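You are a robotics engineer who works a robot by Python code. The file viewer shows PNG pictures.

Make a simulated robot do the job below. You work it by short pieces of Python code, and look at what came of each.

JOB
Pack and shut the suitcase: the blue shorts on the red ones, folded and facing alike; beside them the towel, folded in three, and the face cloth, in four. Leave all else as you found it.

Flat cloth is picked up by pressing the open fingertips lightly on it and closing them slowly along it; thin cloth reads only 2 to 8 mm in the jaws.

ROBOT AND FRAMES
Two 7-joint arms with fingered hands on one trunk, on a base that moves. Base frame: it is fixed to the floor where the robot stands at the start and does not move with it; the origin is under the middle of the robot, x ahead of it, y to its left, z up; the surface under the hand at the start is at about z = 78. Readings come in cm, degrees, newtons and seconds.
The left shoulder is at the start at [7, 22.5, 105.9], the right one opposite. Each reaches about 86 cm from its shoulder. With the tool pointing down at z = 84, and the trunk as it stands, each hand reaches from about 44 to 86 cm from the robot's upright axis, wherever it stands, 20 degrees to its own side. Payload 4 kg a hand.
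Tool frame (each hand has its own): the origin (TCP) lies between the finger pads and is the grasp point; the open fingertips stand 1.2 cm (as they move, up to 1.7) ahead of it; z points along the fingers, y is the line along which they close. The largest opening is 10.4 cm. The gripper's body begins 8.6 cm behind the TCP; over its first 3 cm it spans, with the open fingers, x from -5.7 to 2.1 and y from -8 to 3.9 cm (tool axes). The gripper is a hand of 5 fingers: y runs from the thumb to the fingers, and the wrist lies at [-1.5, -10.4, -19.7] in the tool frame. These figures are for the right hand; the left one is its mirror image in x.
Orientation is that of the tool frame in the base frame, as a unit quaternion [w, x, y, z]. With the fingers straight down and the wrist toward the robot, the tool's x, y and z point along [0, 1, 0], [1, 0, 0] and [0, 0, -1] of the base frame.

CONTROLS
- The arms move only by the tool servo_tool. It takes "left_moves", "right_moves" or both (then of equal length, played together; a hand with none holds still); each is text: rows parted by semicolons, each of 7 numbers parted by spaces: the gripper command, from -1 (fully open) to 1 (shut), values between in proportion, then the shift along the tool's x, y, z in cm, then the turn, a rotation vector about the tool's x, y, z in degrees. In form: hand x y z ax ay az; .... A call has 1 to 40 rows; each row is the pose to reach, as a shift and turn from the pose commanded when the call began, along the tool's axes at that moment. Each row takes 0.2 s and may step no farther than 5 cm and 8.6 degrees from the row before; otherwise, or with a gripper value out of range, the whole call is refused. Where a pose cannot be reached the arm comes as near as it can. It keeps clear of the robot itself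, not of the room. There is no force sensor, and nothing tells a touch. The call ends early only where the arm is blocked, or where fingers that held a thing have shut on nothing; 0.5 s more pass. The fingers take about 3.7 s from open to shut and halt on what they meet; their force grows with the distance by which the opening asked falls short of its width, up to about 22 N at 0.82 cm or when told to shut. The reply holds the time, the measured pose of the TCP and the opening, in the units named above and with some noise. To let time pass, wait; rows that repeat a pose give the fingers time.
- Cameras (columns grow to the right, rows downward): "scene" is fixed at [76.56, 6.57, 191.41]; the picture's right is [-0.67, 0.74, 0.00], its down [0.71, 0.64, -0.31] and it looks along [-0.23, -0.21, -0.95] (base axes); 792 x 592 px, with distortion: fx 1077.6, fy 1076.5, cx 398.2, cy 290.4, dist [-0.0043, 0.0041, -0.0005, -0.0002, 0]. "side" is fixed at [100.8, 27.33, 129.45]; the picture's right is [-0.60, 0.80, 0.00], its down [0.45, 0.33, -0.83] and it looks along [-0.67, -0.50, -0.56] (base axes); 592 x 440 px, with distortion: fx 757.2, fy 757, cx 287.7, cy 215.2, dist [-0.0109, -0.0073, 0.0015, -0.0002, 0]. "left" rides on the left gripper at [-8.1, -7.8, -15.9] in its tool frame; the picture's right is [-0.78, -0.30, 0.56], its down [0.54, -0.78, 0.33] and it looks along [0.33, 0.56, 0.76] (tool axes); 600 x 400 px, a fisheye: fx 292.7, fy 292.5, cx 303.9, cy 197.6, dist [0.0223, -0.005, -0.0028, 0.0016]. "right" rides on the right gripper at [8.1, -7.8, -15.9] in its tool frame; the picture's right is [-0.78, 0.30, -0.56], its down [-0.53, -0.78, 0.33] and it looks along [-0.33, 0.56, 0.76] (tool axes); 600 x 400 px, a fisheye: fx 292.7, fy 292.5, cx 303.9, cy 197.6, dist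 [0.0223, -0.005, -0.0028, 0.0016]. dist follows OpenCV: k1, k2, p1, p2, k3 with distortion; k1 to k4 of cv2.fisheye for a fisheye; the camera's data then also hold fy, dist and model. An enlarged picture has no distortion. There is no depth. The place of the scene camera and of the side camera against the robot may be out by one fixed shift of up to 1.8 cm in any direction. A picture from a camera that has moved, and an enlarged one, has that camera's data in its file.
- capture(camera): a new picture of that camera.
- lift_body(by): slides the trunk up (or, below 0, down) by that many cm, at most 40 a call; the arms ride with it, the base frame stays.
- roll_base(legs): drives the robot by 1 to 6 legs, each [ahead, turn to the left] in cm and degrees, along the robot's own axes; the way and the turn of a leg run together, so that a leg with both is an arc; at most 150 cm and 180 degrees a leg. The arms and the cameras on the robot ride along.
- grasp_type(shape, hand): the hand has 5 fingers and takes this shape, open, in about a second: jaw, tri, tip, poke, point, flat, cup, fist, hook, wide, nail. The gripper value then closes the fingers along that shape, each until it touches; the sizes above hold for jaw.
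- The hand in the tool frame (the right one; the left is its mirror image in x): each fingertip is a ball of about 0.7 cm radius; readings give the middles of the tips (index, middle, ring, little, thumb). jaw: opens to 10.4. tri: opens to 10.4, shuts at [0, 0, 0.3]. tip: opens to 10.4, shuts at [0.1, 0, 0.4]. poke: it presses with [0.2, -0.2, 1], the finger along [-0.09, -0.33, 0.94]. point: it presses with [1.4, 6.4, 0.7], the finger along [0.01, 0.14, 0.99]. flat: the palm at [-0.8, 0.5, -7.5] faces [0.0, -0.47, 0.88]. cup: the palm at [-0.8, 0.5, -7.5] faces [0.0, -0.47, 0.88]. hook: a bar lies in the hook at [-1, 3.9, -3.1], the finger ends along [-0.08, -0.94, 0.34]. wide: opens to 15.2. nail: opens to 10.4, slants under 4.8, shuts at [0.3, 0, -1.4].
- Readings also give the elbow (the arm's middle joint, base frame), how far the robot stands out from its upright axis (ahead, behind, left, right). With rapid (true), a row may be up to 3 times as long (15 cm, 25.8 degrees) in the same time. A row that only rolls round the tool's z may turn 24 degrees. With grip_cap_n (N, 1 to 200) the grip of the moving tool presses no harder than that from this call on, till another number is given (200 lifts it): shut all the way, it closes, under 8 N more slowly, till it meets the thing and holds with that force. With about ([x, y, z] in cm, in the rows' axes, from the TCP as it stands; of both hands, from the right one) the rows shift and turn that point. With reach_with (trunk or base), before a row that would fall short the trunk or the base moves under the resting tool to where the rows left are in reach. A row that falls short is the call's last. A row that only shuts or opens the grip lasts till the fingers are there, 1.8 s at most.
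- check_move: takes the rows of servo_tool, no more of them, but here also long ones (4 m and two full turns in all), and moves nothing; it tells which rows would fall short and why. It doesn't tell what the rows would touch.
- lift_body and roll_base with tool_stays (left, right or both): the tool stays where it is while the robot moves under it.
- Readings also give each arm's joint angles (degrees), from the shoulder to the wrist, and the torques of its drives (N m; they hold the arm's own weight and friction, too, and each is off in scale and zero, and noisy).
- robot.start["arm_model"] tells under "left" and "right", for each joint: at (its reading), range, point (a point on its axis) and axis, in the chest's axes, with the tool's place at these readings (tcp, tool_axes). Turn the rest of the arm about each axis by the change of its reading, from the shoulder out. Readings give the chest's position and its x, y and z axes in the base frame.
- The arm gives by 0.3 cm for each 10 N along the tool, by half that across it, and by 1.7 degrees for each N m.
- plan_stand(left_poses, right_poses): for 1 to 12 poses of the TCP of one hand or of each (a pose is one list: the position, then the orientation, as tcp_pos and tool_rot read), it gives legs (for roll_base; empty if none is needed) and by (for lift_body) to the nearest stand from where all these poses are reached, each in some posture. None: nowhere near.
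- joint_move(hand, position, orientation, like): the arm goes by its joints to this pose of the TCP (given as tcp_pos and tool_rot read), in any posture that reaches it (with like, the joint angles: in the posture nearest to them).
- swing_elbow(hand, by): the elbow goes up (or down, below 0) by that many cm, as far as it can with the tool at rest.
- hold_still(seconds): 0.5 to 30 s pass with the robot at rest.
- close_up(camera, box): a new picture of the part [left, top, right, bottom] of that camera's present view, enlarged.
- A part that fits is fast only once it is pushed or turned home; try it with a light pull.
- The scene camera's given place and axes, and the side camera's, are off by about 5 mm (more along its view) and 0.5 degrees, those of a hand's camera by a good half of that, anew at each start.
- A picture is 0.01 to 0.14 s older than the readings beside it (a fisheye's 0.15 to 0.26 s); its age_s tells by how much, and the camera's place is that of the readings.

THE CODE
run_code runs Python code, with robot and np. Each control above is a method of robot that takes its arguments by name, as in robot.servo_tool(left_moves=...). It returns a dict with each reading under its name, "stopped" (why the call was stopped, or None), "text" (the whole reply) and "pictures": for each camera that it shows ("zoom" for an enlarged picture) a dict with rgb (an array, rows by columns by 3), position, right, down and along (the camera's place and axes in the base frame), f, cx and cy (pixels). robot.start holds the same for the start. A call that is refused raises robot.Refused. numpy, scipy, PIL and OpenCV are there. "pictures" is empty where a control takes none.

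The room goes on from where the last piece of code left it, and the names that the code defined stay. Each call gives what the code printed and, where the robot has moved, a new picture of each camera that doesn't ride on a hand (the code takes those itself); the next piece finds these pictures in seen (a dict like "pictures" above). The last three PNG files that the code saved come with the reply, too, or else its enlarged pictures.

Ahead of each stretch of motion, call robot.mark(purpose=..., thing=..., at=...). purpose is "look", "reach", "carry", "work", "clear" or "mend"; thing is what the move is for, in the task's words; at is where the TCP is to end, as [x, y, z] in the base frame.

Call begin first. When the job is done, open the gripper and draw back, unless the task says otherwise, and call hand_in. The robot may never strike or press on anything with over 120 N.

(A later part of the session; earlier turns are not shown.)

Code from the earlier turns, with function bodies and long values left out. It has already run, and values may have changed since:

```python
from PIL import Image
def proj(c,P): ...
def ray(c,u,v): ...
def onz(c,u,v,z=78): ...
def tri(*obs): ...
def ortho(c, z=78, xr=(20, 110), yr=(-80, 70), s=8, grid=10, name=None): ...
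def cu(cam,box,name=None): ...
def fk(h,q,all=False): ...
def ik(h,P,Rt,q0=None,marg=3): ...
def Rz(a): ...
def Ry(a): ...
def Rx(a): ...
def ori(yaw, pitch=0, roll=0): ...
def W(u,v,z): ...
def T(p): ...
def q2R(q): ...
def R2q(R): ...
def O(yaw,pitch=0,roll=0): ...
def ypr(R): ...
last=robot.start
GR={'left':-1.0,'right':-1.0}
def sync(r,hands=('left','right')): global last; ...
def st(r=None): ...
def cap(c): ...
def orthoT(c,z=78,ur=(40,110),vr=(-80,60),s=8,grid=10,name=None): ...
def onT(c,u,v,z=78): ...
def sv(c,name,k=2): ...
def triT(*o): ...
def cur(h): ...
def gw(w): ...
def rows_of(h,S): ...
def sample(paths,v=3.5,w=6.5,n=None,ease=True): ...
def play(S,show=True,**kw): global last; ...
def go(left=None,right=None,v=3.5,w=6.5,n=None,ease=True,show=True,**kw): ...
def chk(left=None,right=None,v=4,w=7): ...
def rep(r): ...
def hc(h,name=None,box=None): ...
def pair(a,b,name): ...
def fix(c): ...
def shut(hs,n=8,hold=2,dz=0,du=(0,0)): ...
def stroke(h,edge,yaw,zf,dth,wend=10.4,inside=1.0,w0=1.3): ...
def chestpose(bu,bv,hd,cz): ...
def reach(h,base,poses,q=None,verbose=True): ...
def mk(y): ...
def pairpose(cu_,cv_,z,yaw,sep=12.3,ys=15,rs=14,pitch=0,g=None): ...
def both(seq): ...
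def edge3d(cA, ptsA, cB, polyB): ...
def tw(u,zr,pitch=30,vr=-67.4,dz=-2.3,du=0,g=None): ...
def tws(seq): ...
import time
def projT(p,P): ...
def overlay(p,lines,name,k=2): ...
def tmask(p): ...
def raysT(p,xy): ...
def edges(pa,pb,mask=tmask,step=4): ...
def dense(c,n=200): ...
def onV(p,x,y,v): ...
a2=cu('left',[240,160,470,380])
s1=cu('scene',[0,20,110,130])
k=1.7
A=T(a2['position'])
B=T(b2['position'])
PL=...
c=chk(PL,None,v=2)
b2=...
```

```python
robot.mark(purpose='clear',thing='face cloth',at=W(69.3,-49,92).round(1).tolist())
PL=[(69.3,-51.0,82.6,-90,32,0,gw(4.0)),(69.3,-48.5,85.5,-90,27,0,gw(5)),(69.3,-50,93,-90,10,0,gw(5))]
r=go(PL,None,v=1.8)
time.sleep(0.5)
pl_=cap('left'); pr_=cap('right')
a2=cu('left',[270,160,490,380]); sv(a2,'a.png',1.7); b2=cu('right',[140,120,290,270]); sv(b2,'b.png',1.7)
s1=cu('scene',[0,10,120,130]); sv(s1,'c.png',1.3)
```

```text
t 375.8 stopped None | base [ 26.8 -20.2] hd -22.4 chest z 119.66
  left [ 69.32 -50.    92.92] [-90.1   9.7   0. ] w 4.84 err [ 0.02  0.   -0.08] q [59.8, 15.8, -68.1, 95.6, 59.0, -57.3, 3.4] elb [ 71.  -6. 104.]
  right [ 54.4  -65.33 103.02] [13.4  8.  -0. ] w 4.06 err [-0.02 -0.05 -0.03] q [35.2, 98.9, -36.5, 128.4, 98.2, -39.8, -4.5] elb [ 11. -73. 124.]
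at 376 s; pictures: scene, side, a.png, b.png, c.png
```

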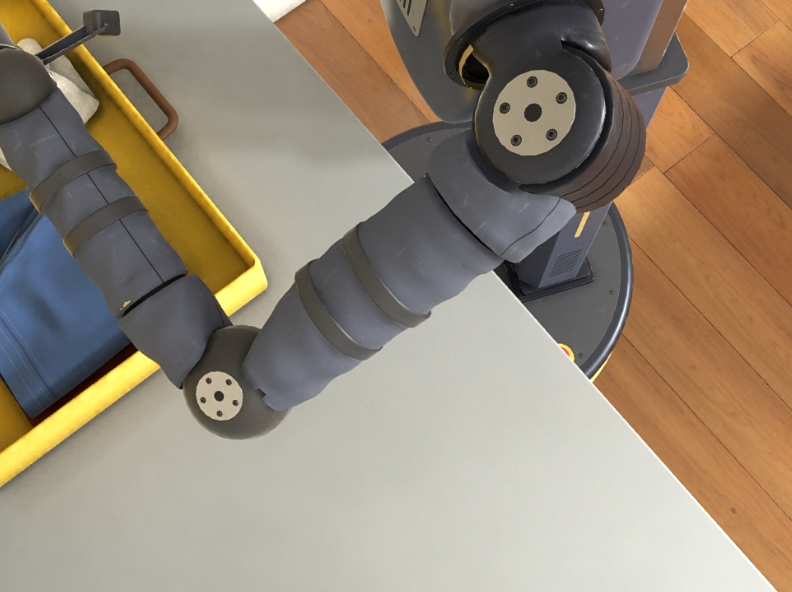

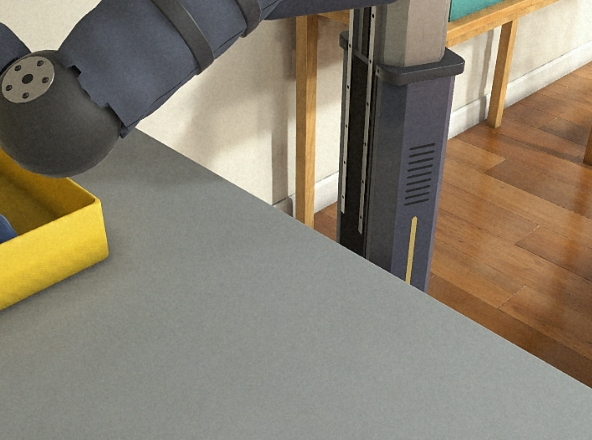

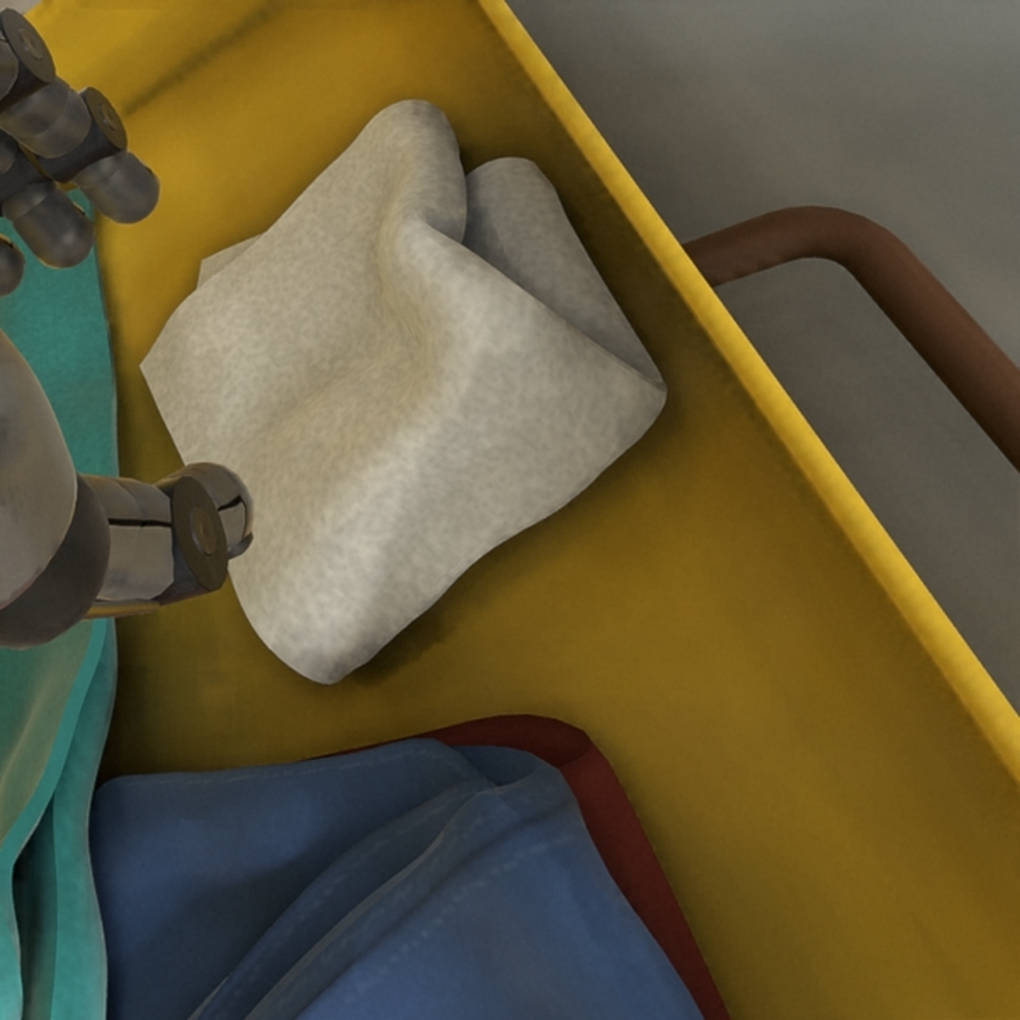

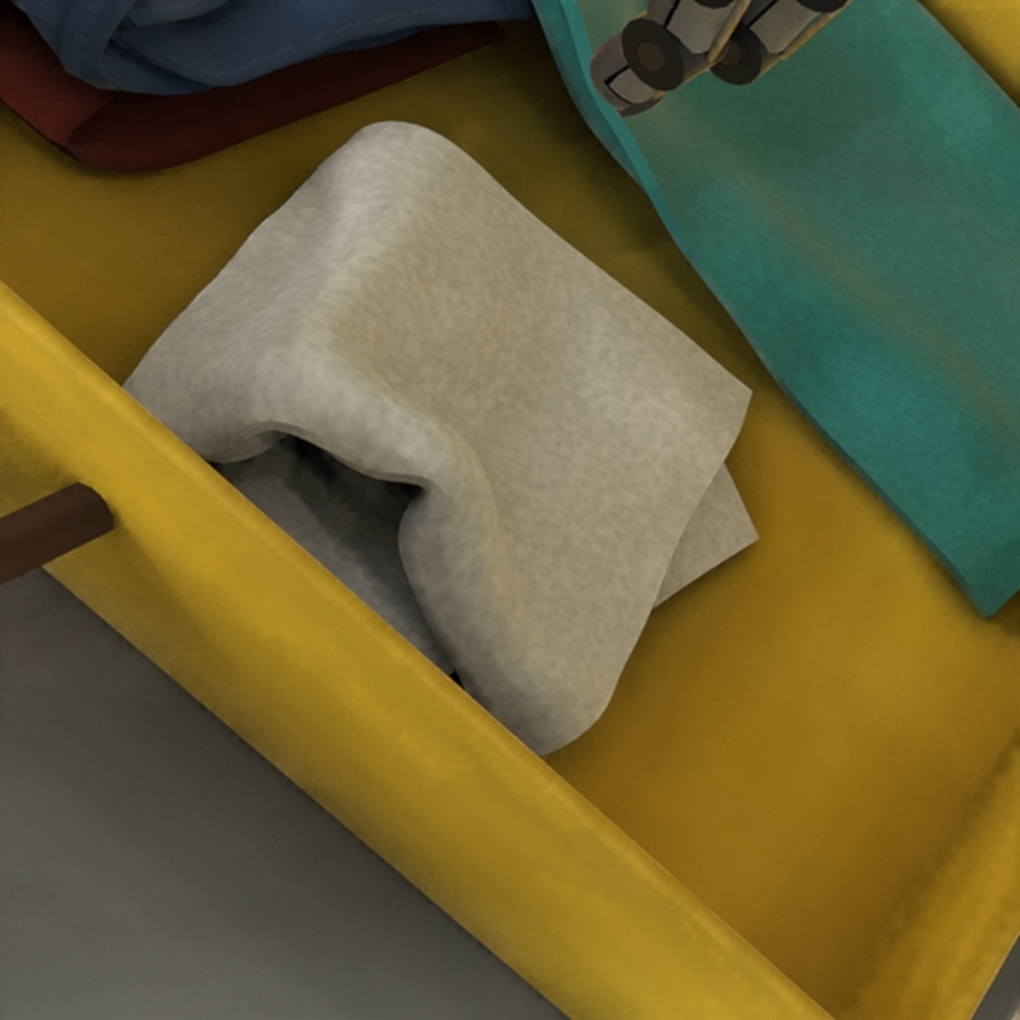

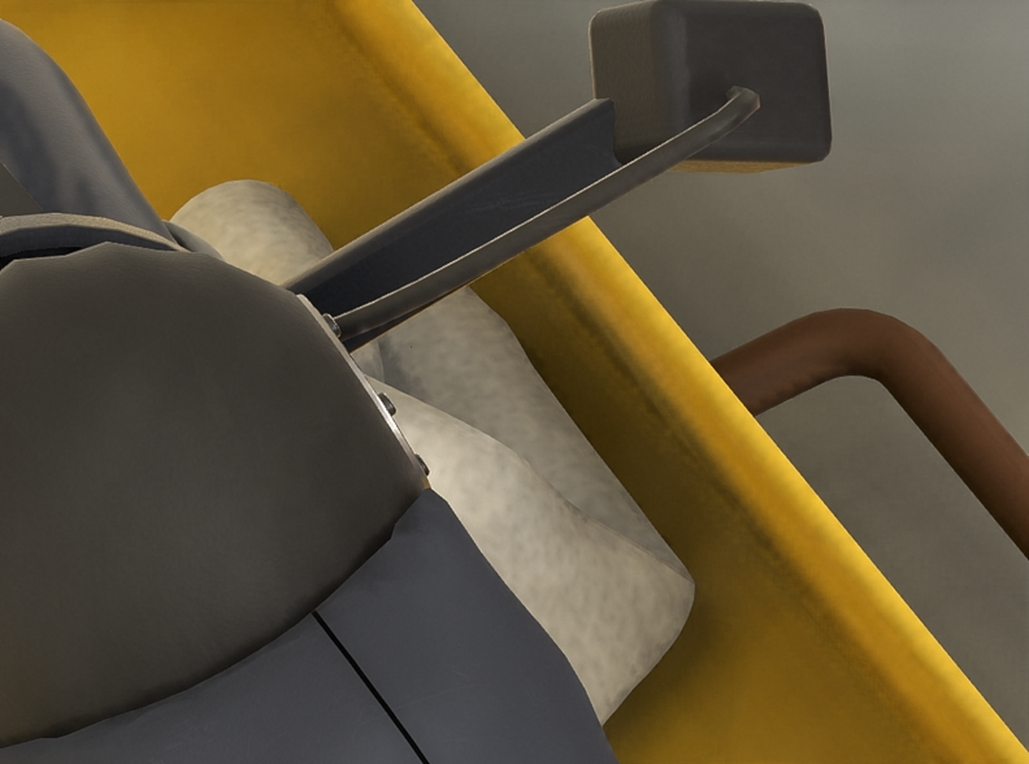

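```python
k=1.7
print('fold corner',triT((a2,665/k,390/k),(fix(s1),694/1.3,585/1.3)))
print('open corner top',triT((a2,140/k,367/k),(b2,752/k,391/k)))
print('open corner low',triT((a2,200/k,260/k),(b2,758/k,539/k)))
print('2nd fold far end',triT((a2,315/k,682/k),(b2,385/k,122/k)))
print('upper fold corner',triT((a2,420/k,100/k),(b2,555/k,750/k)))
print('lower fold corner',triT((a2,535/k,162/k),(fix(s1),500/1.3,310/1.3)))
print('kink',triT((a2,450/k,238/k),(b2,425/k,478/k)))
print('arch top',triT((a2,530/k,292/k),(b2,275/k,420/k)))
o1=orthoT(pl_,80,(58,82),(-72,-42),24,2); o2=orthoT(pr_,80,(58,82),(-72,-42),24,2)
Image.fromarray(np.hstack([o1,o2])).save('c.png')
```

```text
fold corner (array([ 62.68, -50.44,  78.83]), array([0.01, 0.01]))
open corner top (array([ 77.  , -58.57,  79.87]), array([0.21, 0.21]))
open corner low (array([ 73.75, -61.59,  79.27]), array([0.29, 0.29]))
2nd fold far end (array([ 73.93, -46.98,  80.68]), array([0.09, 0.09]))
upper fold corner (array([ 64.  , -61.37,  80.55]), array([0.26, 0.26]))
lower fold corner (array([ 62.27, -57.7 ,  79.19]), array([0.41, 0.41]))
kink (array([ 65.11, -54.92,  83.17]), array([0.08, 0.08]))
arch top (array([ 63.78, -52.14,  83.42]), array([0.15, 0.15]))
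at 376 s; pictures: c.png
```

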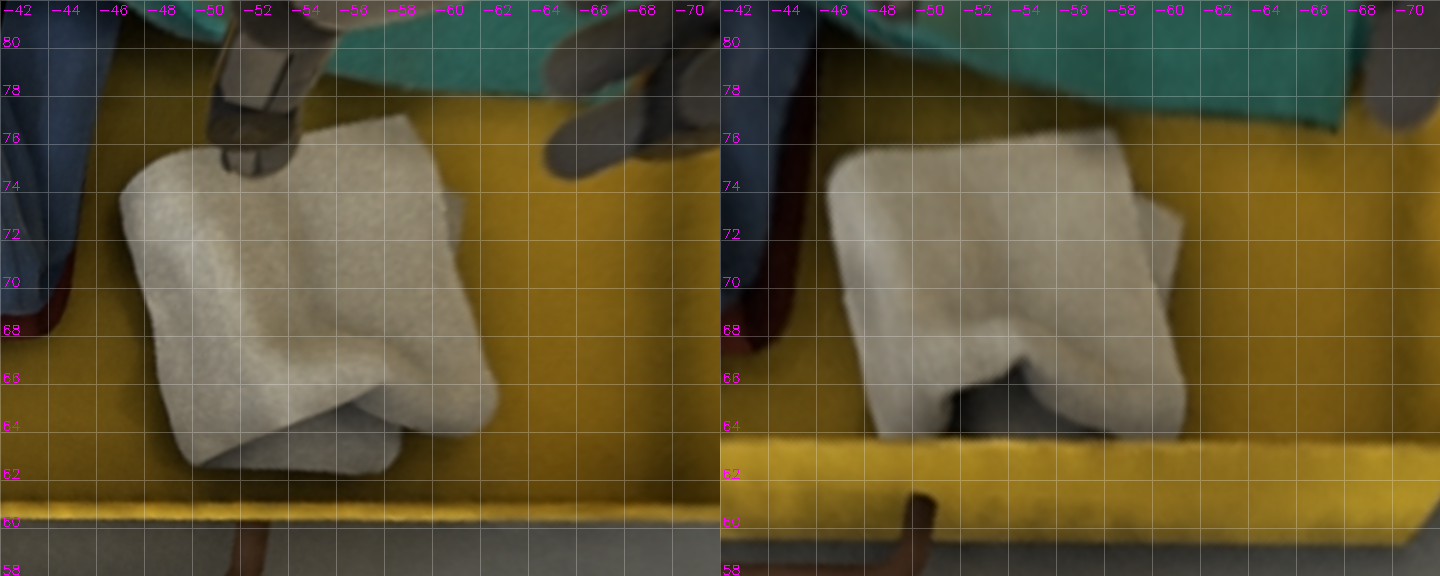

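```python
robot.mark(purpose='reach',thing='face cloth',at=W(67.5,-50,81).round(1).tolist())
r=robot.grasp_type(shape='flat',hand='left'); last=r; GR['left']=-1.0
print(r['left_fingertips'], r['left_gripper_width'], r['left_tcp_pos']); st(r)
pl_=cap('left'); pr_=cap('right'); sv(pl_,'a.png'); sv(pr_,'b.png')
```

```text
[[-1.05, 9.18, -2.0], [1.0, 10.36, -1.75], [3.2, 9.12, -1.65], [5.43, 7.16, -3.2], [-4.74, 5.39, -4.69]] 9.6 [60.94, -59.93, 92.93]
t 376.7 stopped None | base [ 26.8 -20.2] hd -22.4 chest z 119.66
  left [ 69.3  -50.02  92.93] [-90.1   9.7   0. ] w 9.6 err [ 0.   -0.02 -0.07] q [59.8, 15.8, -68.1, 95.6, 59.0, -57.3, 3.4] elb [ 71.  -6. 104.]
  right [ 54.4  -65.33 103.02] [13.4  8.  -0. ] w 4.06 err [-0.02 -0.05 -0.03] q [35.2, 98.9, -36.5, 128.4, 98.2, -39.8, -4.5] elb [ 11. -73. 124.]
at 377 s; pictures: scene, side, a.png, b.png
```

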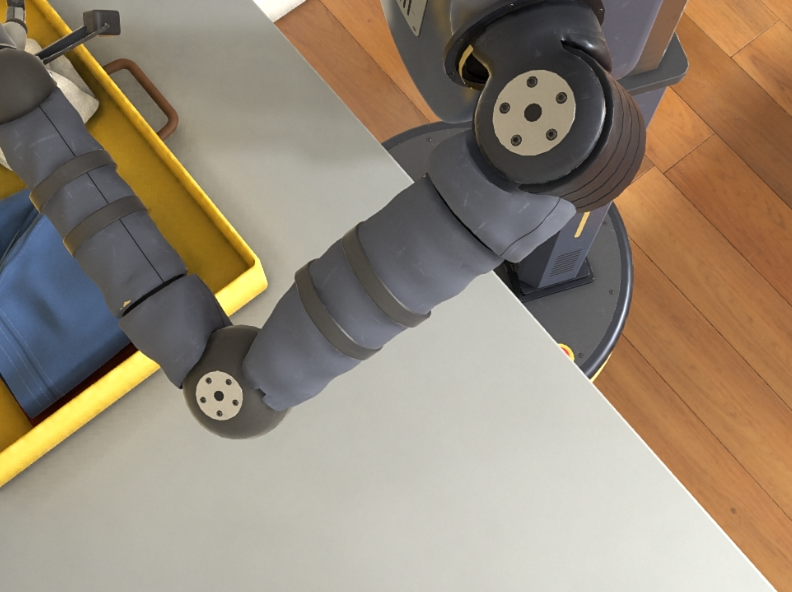

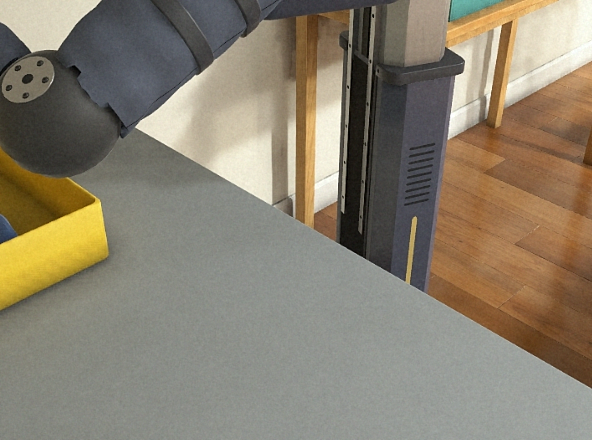

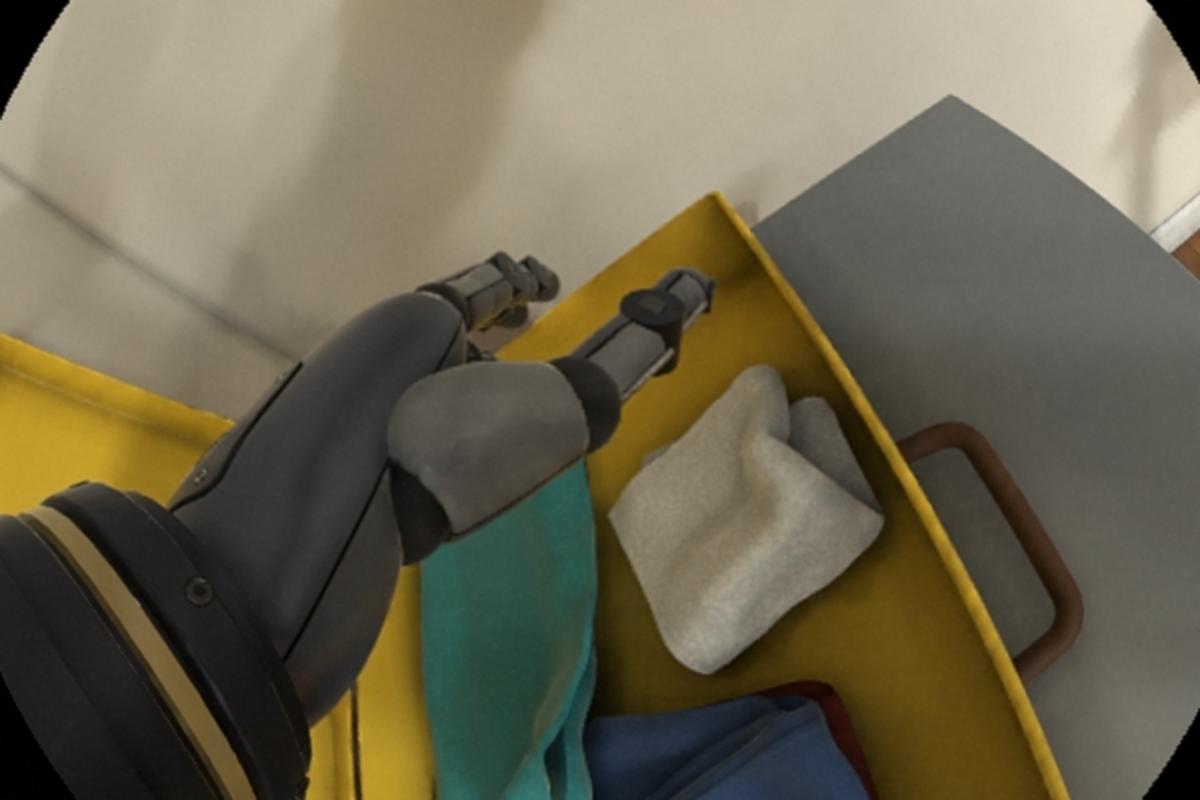

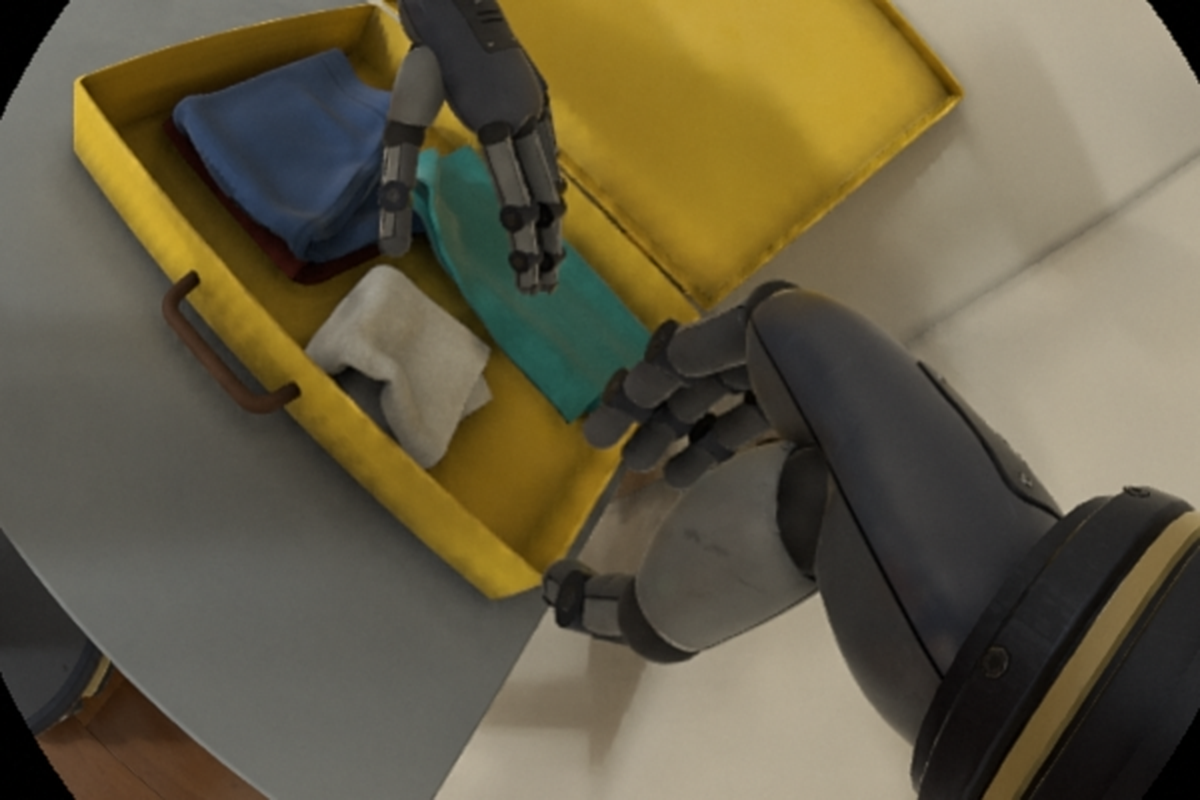

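```python
PL=[(68.5,-50.8,83,-90,20,7),(68.4,-50.3,79.2,-90,20,7),(68.4,-47.6,77.6,-90,20,7),(68.4,-45.6,76.3,-90,20,7)]
c=chk(PL,None,v=1.5)
tips=np.array(last['left_fingertips'])
for p in PL: print([ (T(W(*p[:3])+O(*p[3:6])@t)).round(1).tolist() for t in list(tips)+[np.array([0.8,0.5,-7.5]),np.array([1.5,-10.4,-19.7])]])
reach('left',(26.8,-20.2,-22.4,119.66),PL)
```

```text
13 rows: every row is in reach
left fingertips at the last pose, as now bent (base frame): [[58.2, -63.1, 81.1], [60.1, -64.6, 81.5], [62.4, -63.6, 81.3], [64.8, -61.6, 82.3], [55.1, -58.3, 81.9]]
[[67.2, -58.8, 87.9], [69.3, -59.9, 88.3], [71.5, -58.7, 88.0], [73.5, -56.2, 89.1], [63.2, -54.5, 88.7], [68.4, -48.7, 90.3], [67.6, -34.3, 98.0]]
[[67.1, -58.3, 84.1], [69.2, -59.4, 84.5], [71.4, -58.2, 84.2], [73.4, -55.7, 85.3], [63.1, -54.0, 84.9], [68.3, -48.2, 86.5], [67.5, -33.8, 94.2]]
[[67.1, -55.6, 82.5], [69.2, -56.7, 82.9], [71.4, -55.5, 82.6], [73.4, -53.0, 83.7], [63.1, -51.3, 83.3], [68.3, -45.5, 84.9], [67.5, -31.1, 92.6]]
[[67.1, -53.6, 81.2], [69.2, -54.7, 81.6], [71.4, -53.5, 81.3], [73.4, -51.0, 82.4], [63.1, -49.3, 82.0], [68.3, -43.5, 83.6], [67.5, -29.1, 91.3]]
   [ 68.5 -50.8  83.  -90.   20.    7. ] e 0.0 [ 43.  17. -70.  94.  38. -38.   2.] elb [66. -3. 97.]
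   [ 68.4 -50.3  79.2 -90.   20.    7. ] e 0.0 [ 41.  17. -71.  90.  37. -33.  -0.] elb [65. -3. 96.]
   [ 68.4 -47.6  77.6 -90.   20.    7. ] e 0.0 [ 39.  21. -72.  92.  37. -30.  -1.] elb [64. -0. 95.]
   [ 68.4 -45.6  76.3 -90.   20.    7. ] e 0.0 [ 37.  24. -72.  93.  38. -28.  -2.] elb [64.  2. 95.]
at 377 s; pictures: scene, side
```

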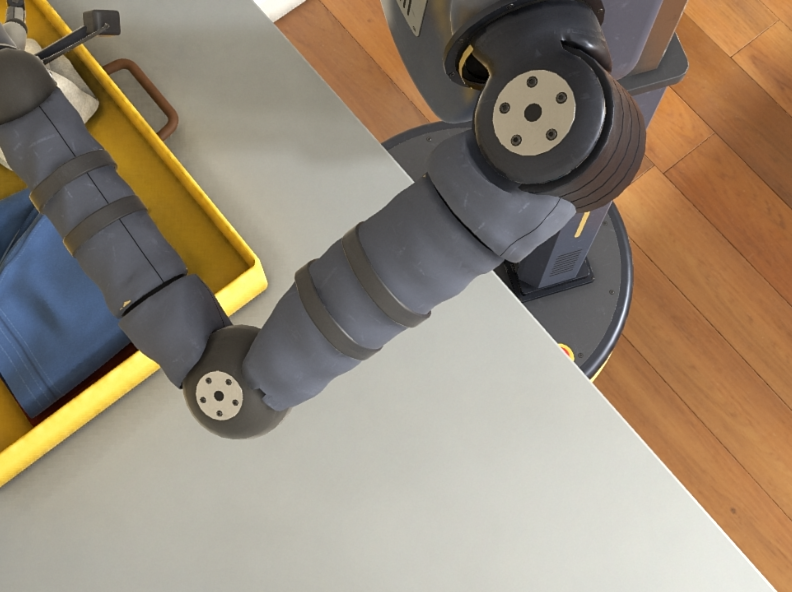

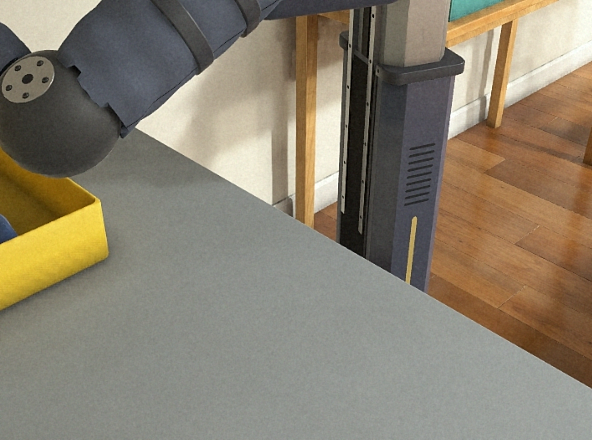

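```python
PL=[(68.2,-50.8,83.5,-90,17,3),(68.1,-50.2,79.5,-90,17,3),(68.1,-47.5,77.9,-90,17,3),(68.1,-45.5,76.6,-90,17,3)]
p=PL[-1]; print([ (T(W(*p[:3])+O(*p[3:6])@t)).round(1).tolist() for t in list(tips)+[np.array([0.8,0.5,-7.5]),np.array([1.5,-10.4,-19.7]),np.array([-8.1,-7.8,-15.9])]])
S=sample({'left':PL},1.5,6.5); k=int(np.argmax(S['left'][:,2]<80.5))
r=play({'left':S['left'][:k]},show=False)
robot.mark(purpose='work',thing='face cloth',at=W(*p[:3]).round(1).tolist())
r=go(PL[1:],None,v=0.9)
print(r['left_fingertips'])
pl_=cap('left'); sv(pl_,'a.png'); b2=cu('right',[140,120,290,270]); sv(b2,'b.png',1.7)
s1=cu('scene',[0,10,160,170]); sv(s1,'c.png',1.3)
```

```text
[[66.9, -53.7, 81.1], [69.0, -54.9, 81.4], [71.2, -53.7, 81.0], [73.4, -51.3, 82.0], [63.1, -49.4, 82.4], [68.5, -43.8, 83.9], [68.6, -29.8, 92.4], [59.2, -33.5, 89.1]]
t 381.8 stopped None | base [ 26.8 -20.2] hd -22.4 chest z 119.66
  left [ 68.08 -45.48  76.49] [-90.   17.    2.9] w 0.0 err [-0.02  0.02 -0.11] q [40.4, 23.7, -73.9, 92.2, 46.5, -30.9, -5.0] elb [65.  1. 96.]
  right [ 54.46 -65.27 103.01] [13.4  8.  -0.1] w 4.06 err [ 0.04  0.01 -0.04] q [35.2, 98.7, -36.4, 128.4, 97.9, -39.9, -4.2] elb [ 11. -74. 124.]
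[[-1.12, 9.5, -2.19], [1.03, 10.64, -1.89], [3.26, 9.71, -2.42], [5.43, 7.44, -3.63], [-4.05, 5.72, -4.75]]
at 382 s; pictures: scene, side, a.png, b.png, c.png
```

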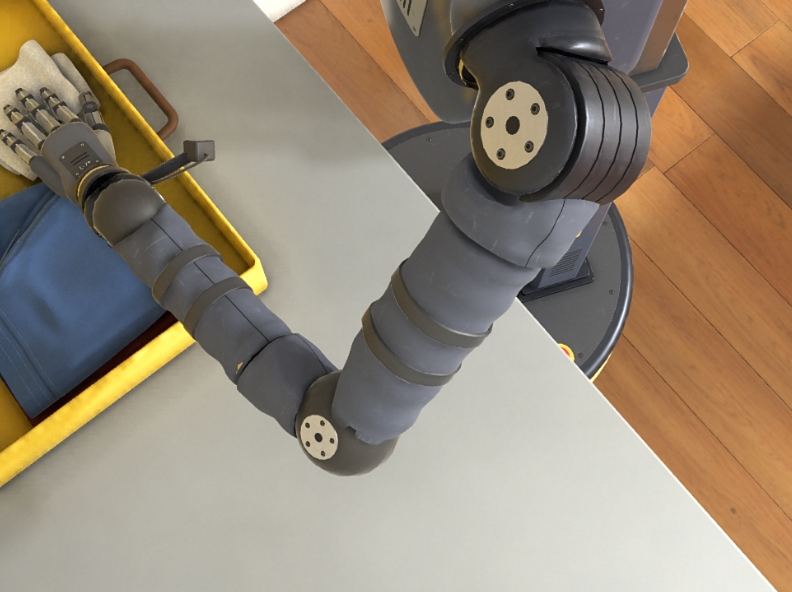

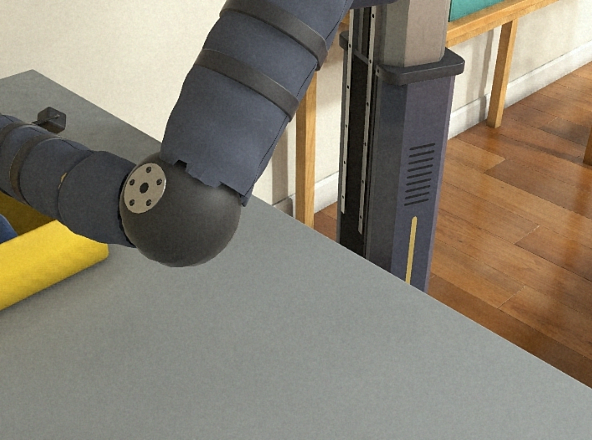

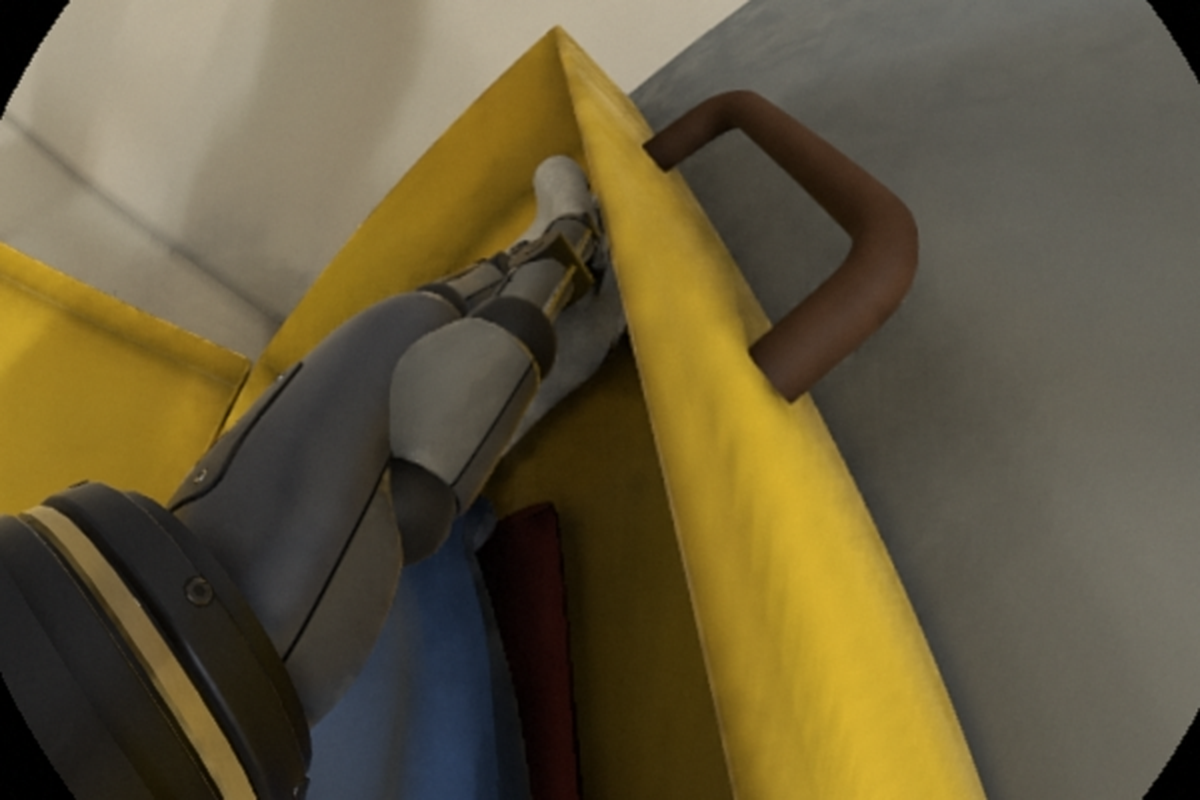

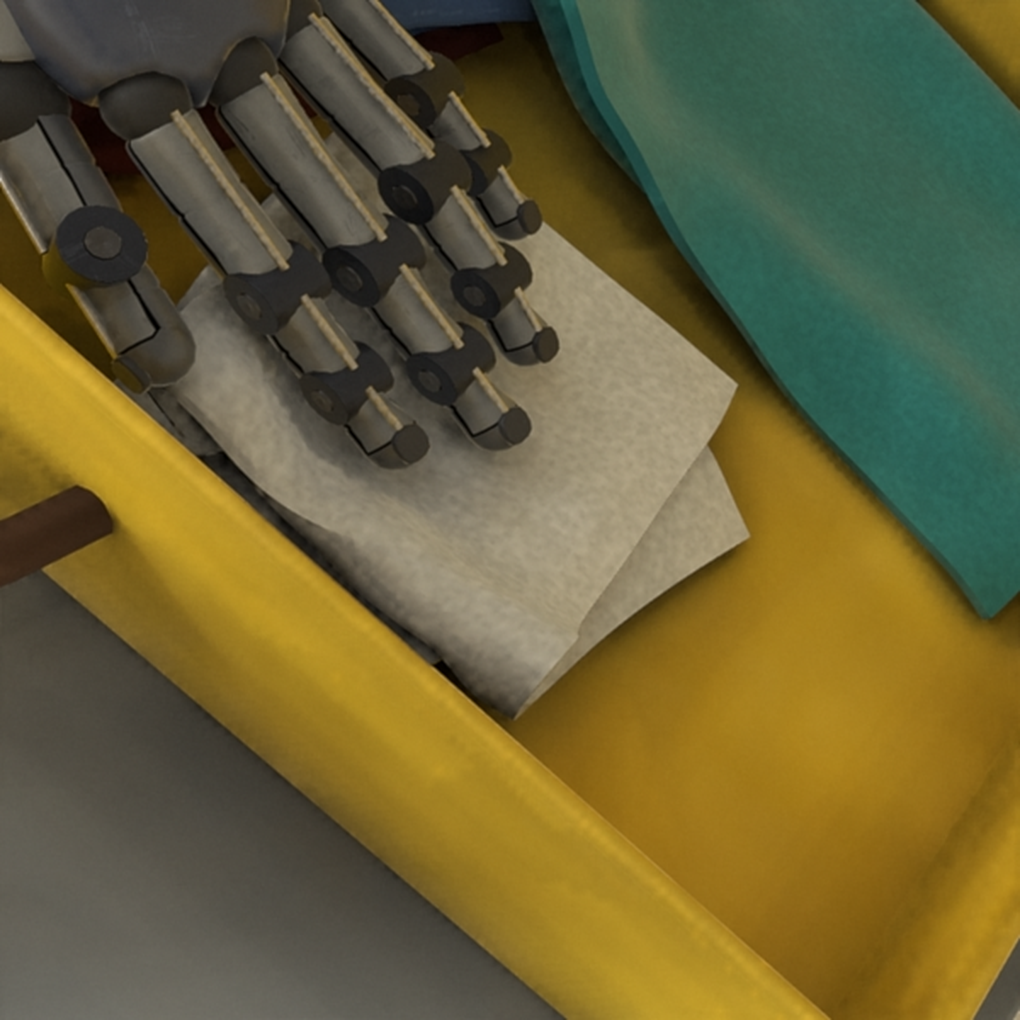

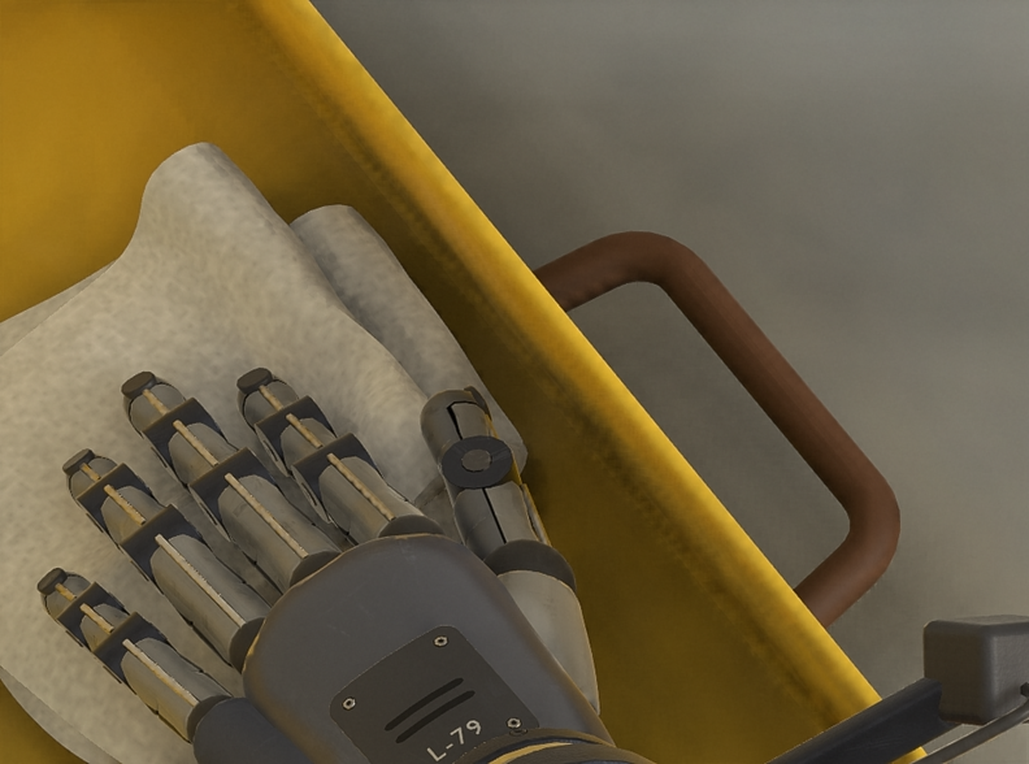

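```python
r=go([(68.0,-45.0,75.7,-90,18,3)],None,v=0.4)
print(r['left_fingertips'])
robot.mark(purpose='clear',thing='face cloth',at=W(68.5,-44,83).round(1).tolist())
r=go([(68.1,-45.0,78.5,-90,17,3),(68.5,-43.0,84,-90,12,3)],None,v=1.8)
time.sleep(0.8)
pl_=cap('left'); a2=cu('left',[260,120,480,340]); sv(a2,'a.png',1.7); b2=cu('right',[140,120,290,270]); sv(b2,'b.png',1.7)
s1=cu('scene',[0,10,160,170]); sv(s1,'c.png',1.3)
```

```text
t 383.3 stopped None | base [ 26.8 -20.2] hd -22.4 chest z 119.66
  left [ 67.97 -45.    75.65] [-90.   17.9   3. ] w 9.6 err [-0.03  0.   -0.05] q [39.4, 24.5, -74.2, 91.9, 46.6, -28.6, -6.0] elb [65.  2. 96.]
  right [ 54.46 -65.27 103.  ] [13.4  8.  -0. ] w 4.06 err [ 0.04  0.01 -0.05] q [35.1, 98.7, -36.4, 128.4, 97.9, -40.0, -4.2] elb [ 11. -74. 124.]
[[-1.19, 9.59, -2.54], [1.03, 10.64, -1.89], [3.31, 9.79, -2.5], [5.43, 7.44, -3.63], [-4.05, 5.72, -4.75]]
t 385.3 stopped None | base [ 26.8 -20.2] hd -22.4 chest z 119.65
  left [ 68.47 -43.    83.91] [-89.9  12.    3. ] w 9.6 err [-0.03  0.   -0.09] q [46.4, 27.8, -70.4, 104.5, 48.6, -46.4, 1.4] elb [68.  2. 99.]
  right [ 54.46 -65.27 103.  ] [13.4  8.  -0. ] w 4.06 err [ 0.04  0.01 -0.05] q [35.1, 98.7, -36.4, 128.4, 97.9, -40.0, -4.2] elb [ 11. -74. 124.]
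at 385 s; pictures: scene, side, a.png, b.png, c.png
```

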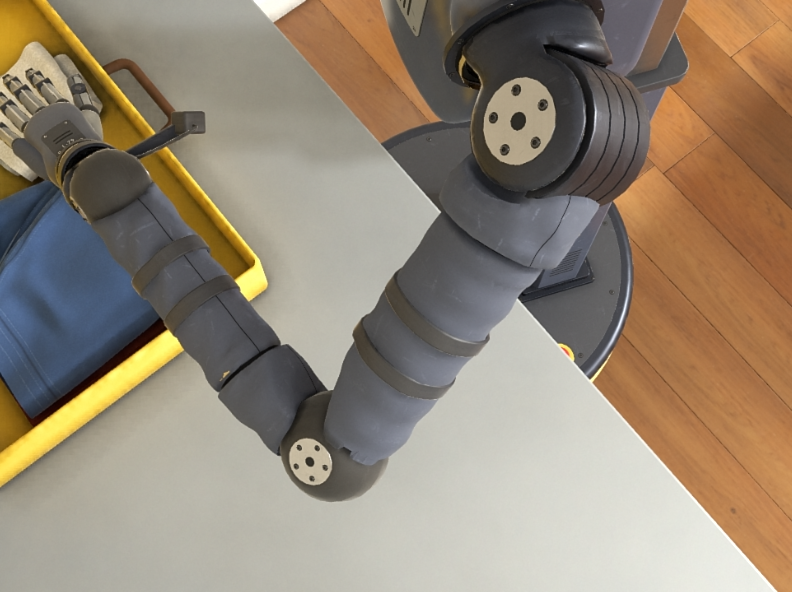

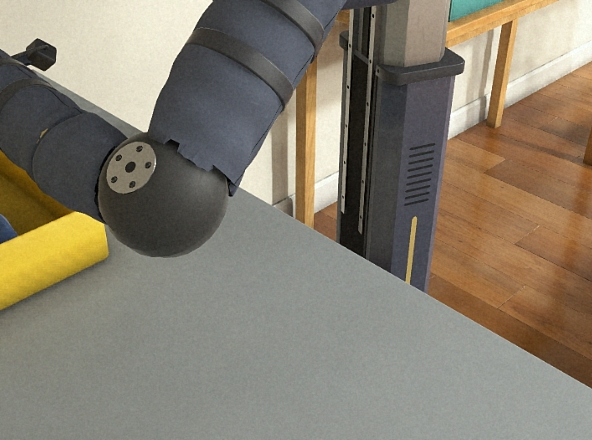

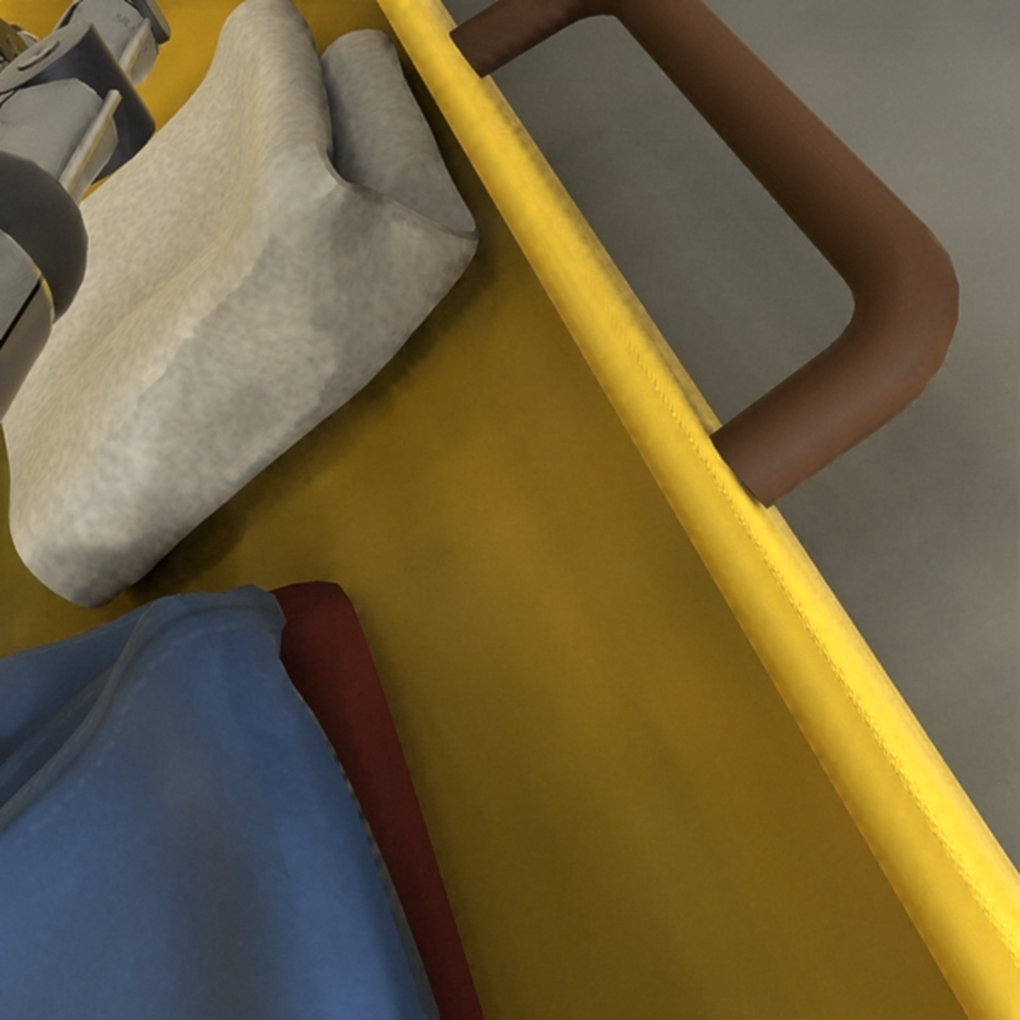

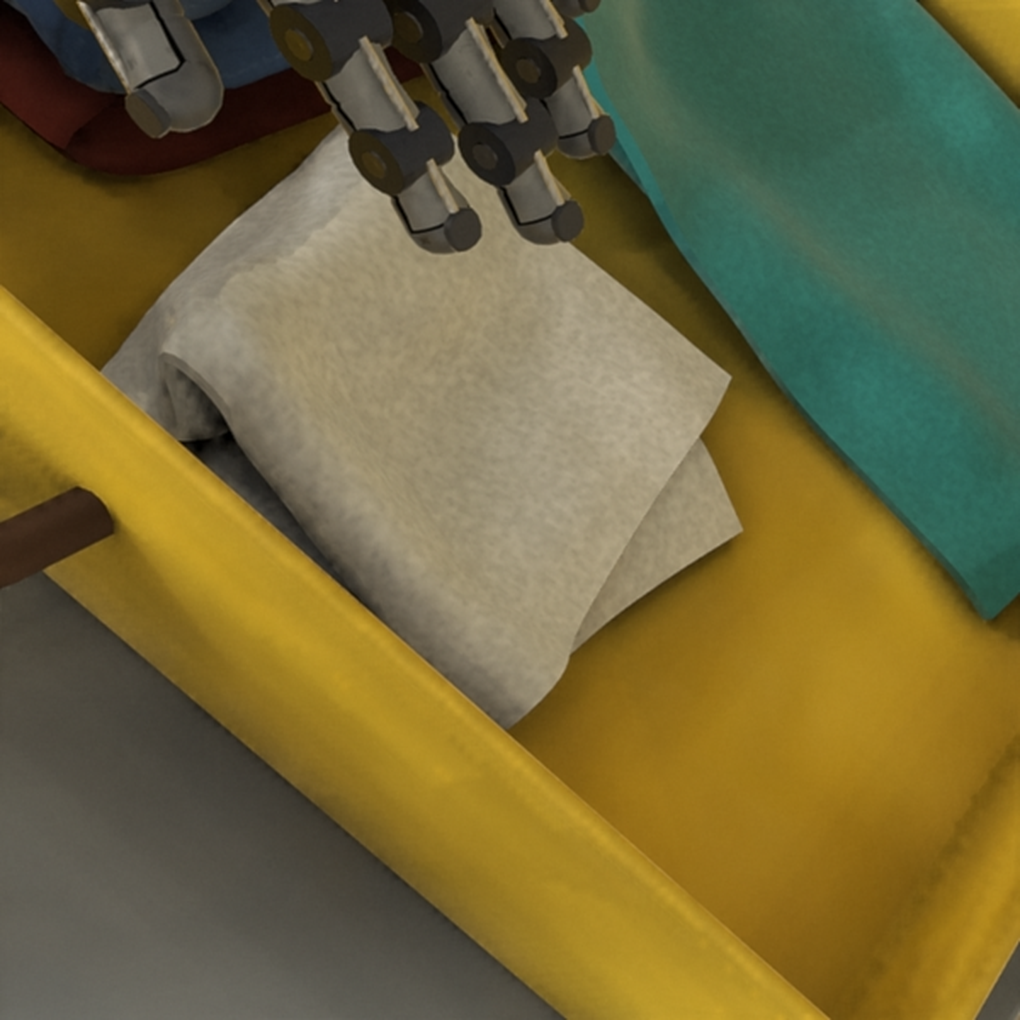

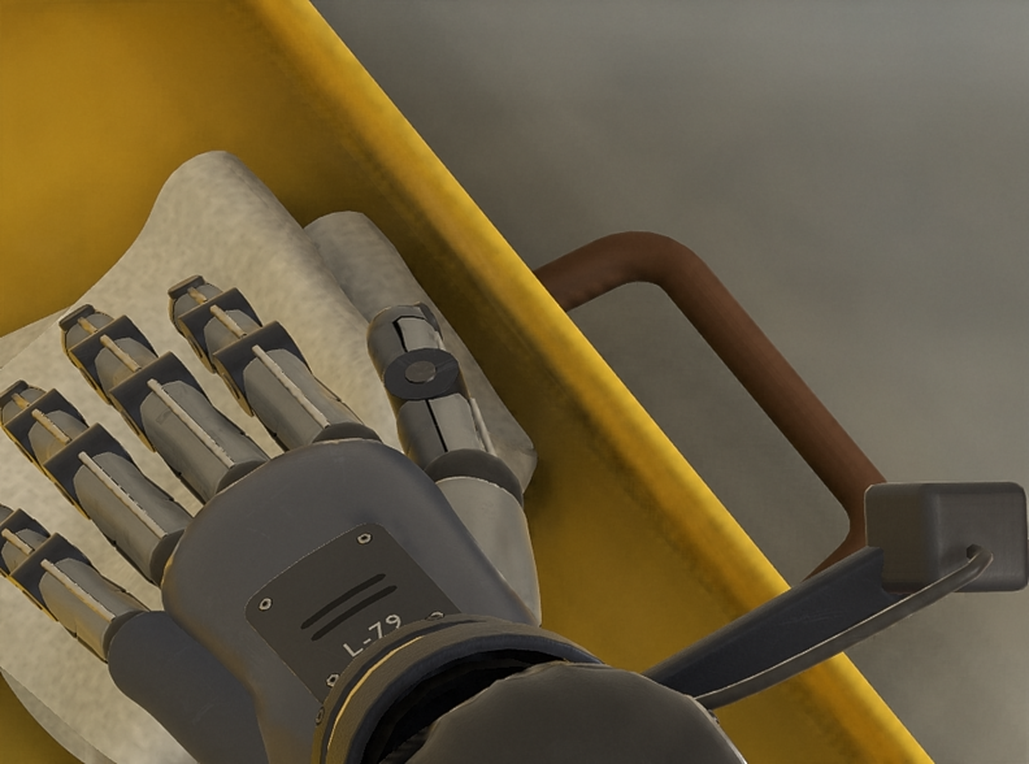

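```python
k=1.7
print('kink',triT((a2,340/k,178/k),(b2,165/k,352/k)))
print('ridge',triT((a2,275/k,190/k),(b2,235/k,300/k)))
print('fold corner',triT((a2,478/k,237/k),(fix(s1),535/1.3,455/1.3)))
print('upper corner',triT((b2,515/k,722/k),(fix(s1),222/1.3,153/1.3)))
print('lower corner',triT((a2,385/k,33/k),(fix(s1),355/1.3,213/1.3)))
print([onT(b2,x/k,y/k,z).round(1).tolist() for x,y,z in [(731,377,79.9),(743,531,79.3)]], onT(a2,95/k,606/k,79.8))
o1=orthoT(pl_,80,(58,82),(-68,-40),24,2); o2=orthoT(fix(seen['scene']),80,(58,82),(-68,-40),24,2)
Image.fromarray(np.hstack([o1,o2])).save('c.png')
```

```text
kink (array([ 63.55, -49.52,  83.16]), array([0.2, 0.2]))
ridge (array([ 64.85, -49.64,  83.96]), array([0.02, 0.02]))
fold corner (array([ 62.62, -49.51,  79.54]), array([0.12, 0.12]))
upper corner (array([ 63.9 , -60.25,  80.58]), array([0.29, 0.29]))
lower corner (array([ 62.24, -57.91,  79.39]), array([0.14, 0.14]))
[[76.6, -57.8, 79.9], [73.3, -61.0, 79.3]] [ 74.36 -46.56  79.8 ]
at 385 s; pictures: c.png
```

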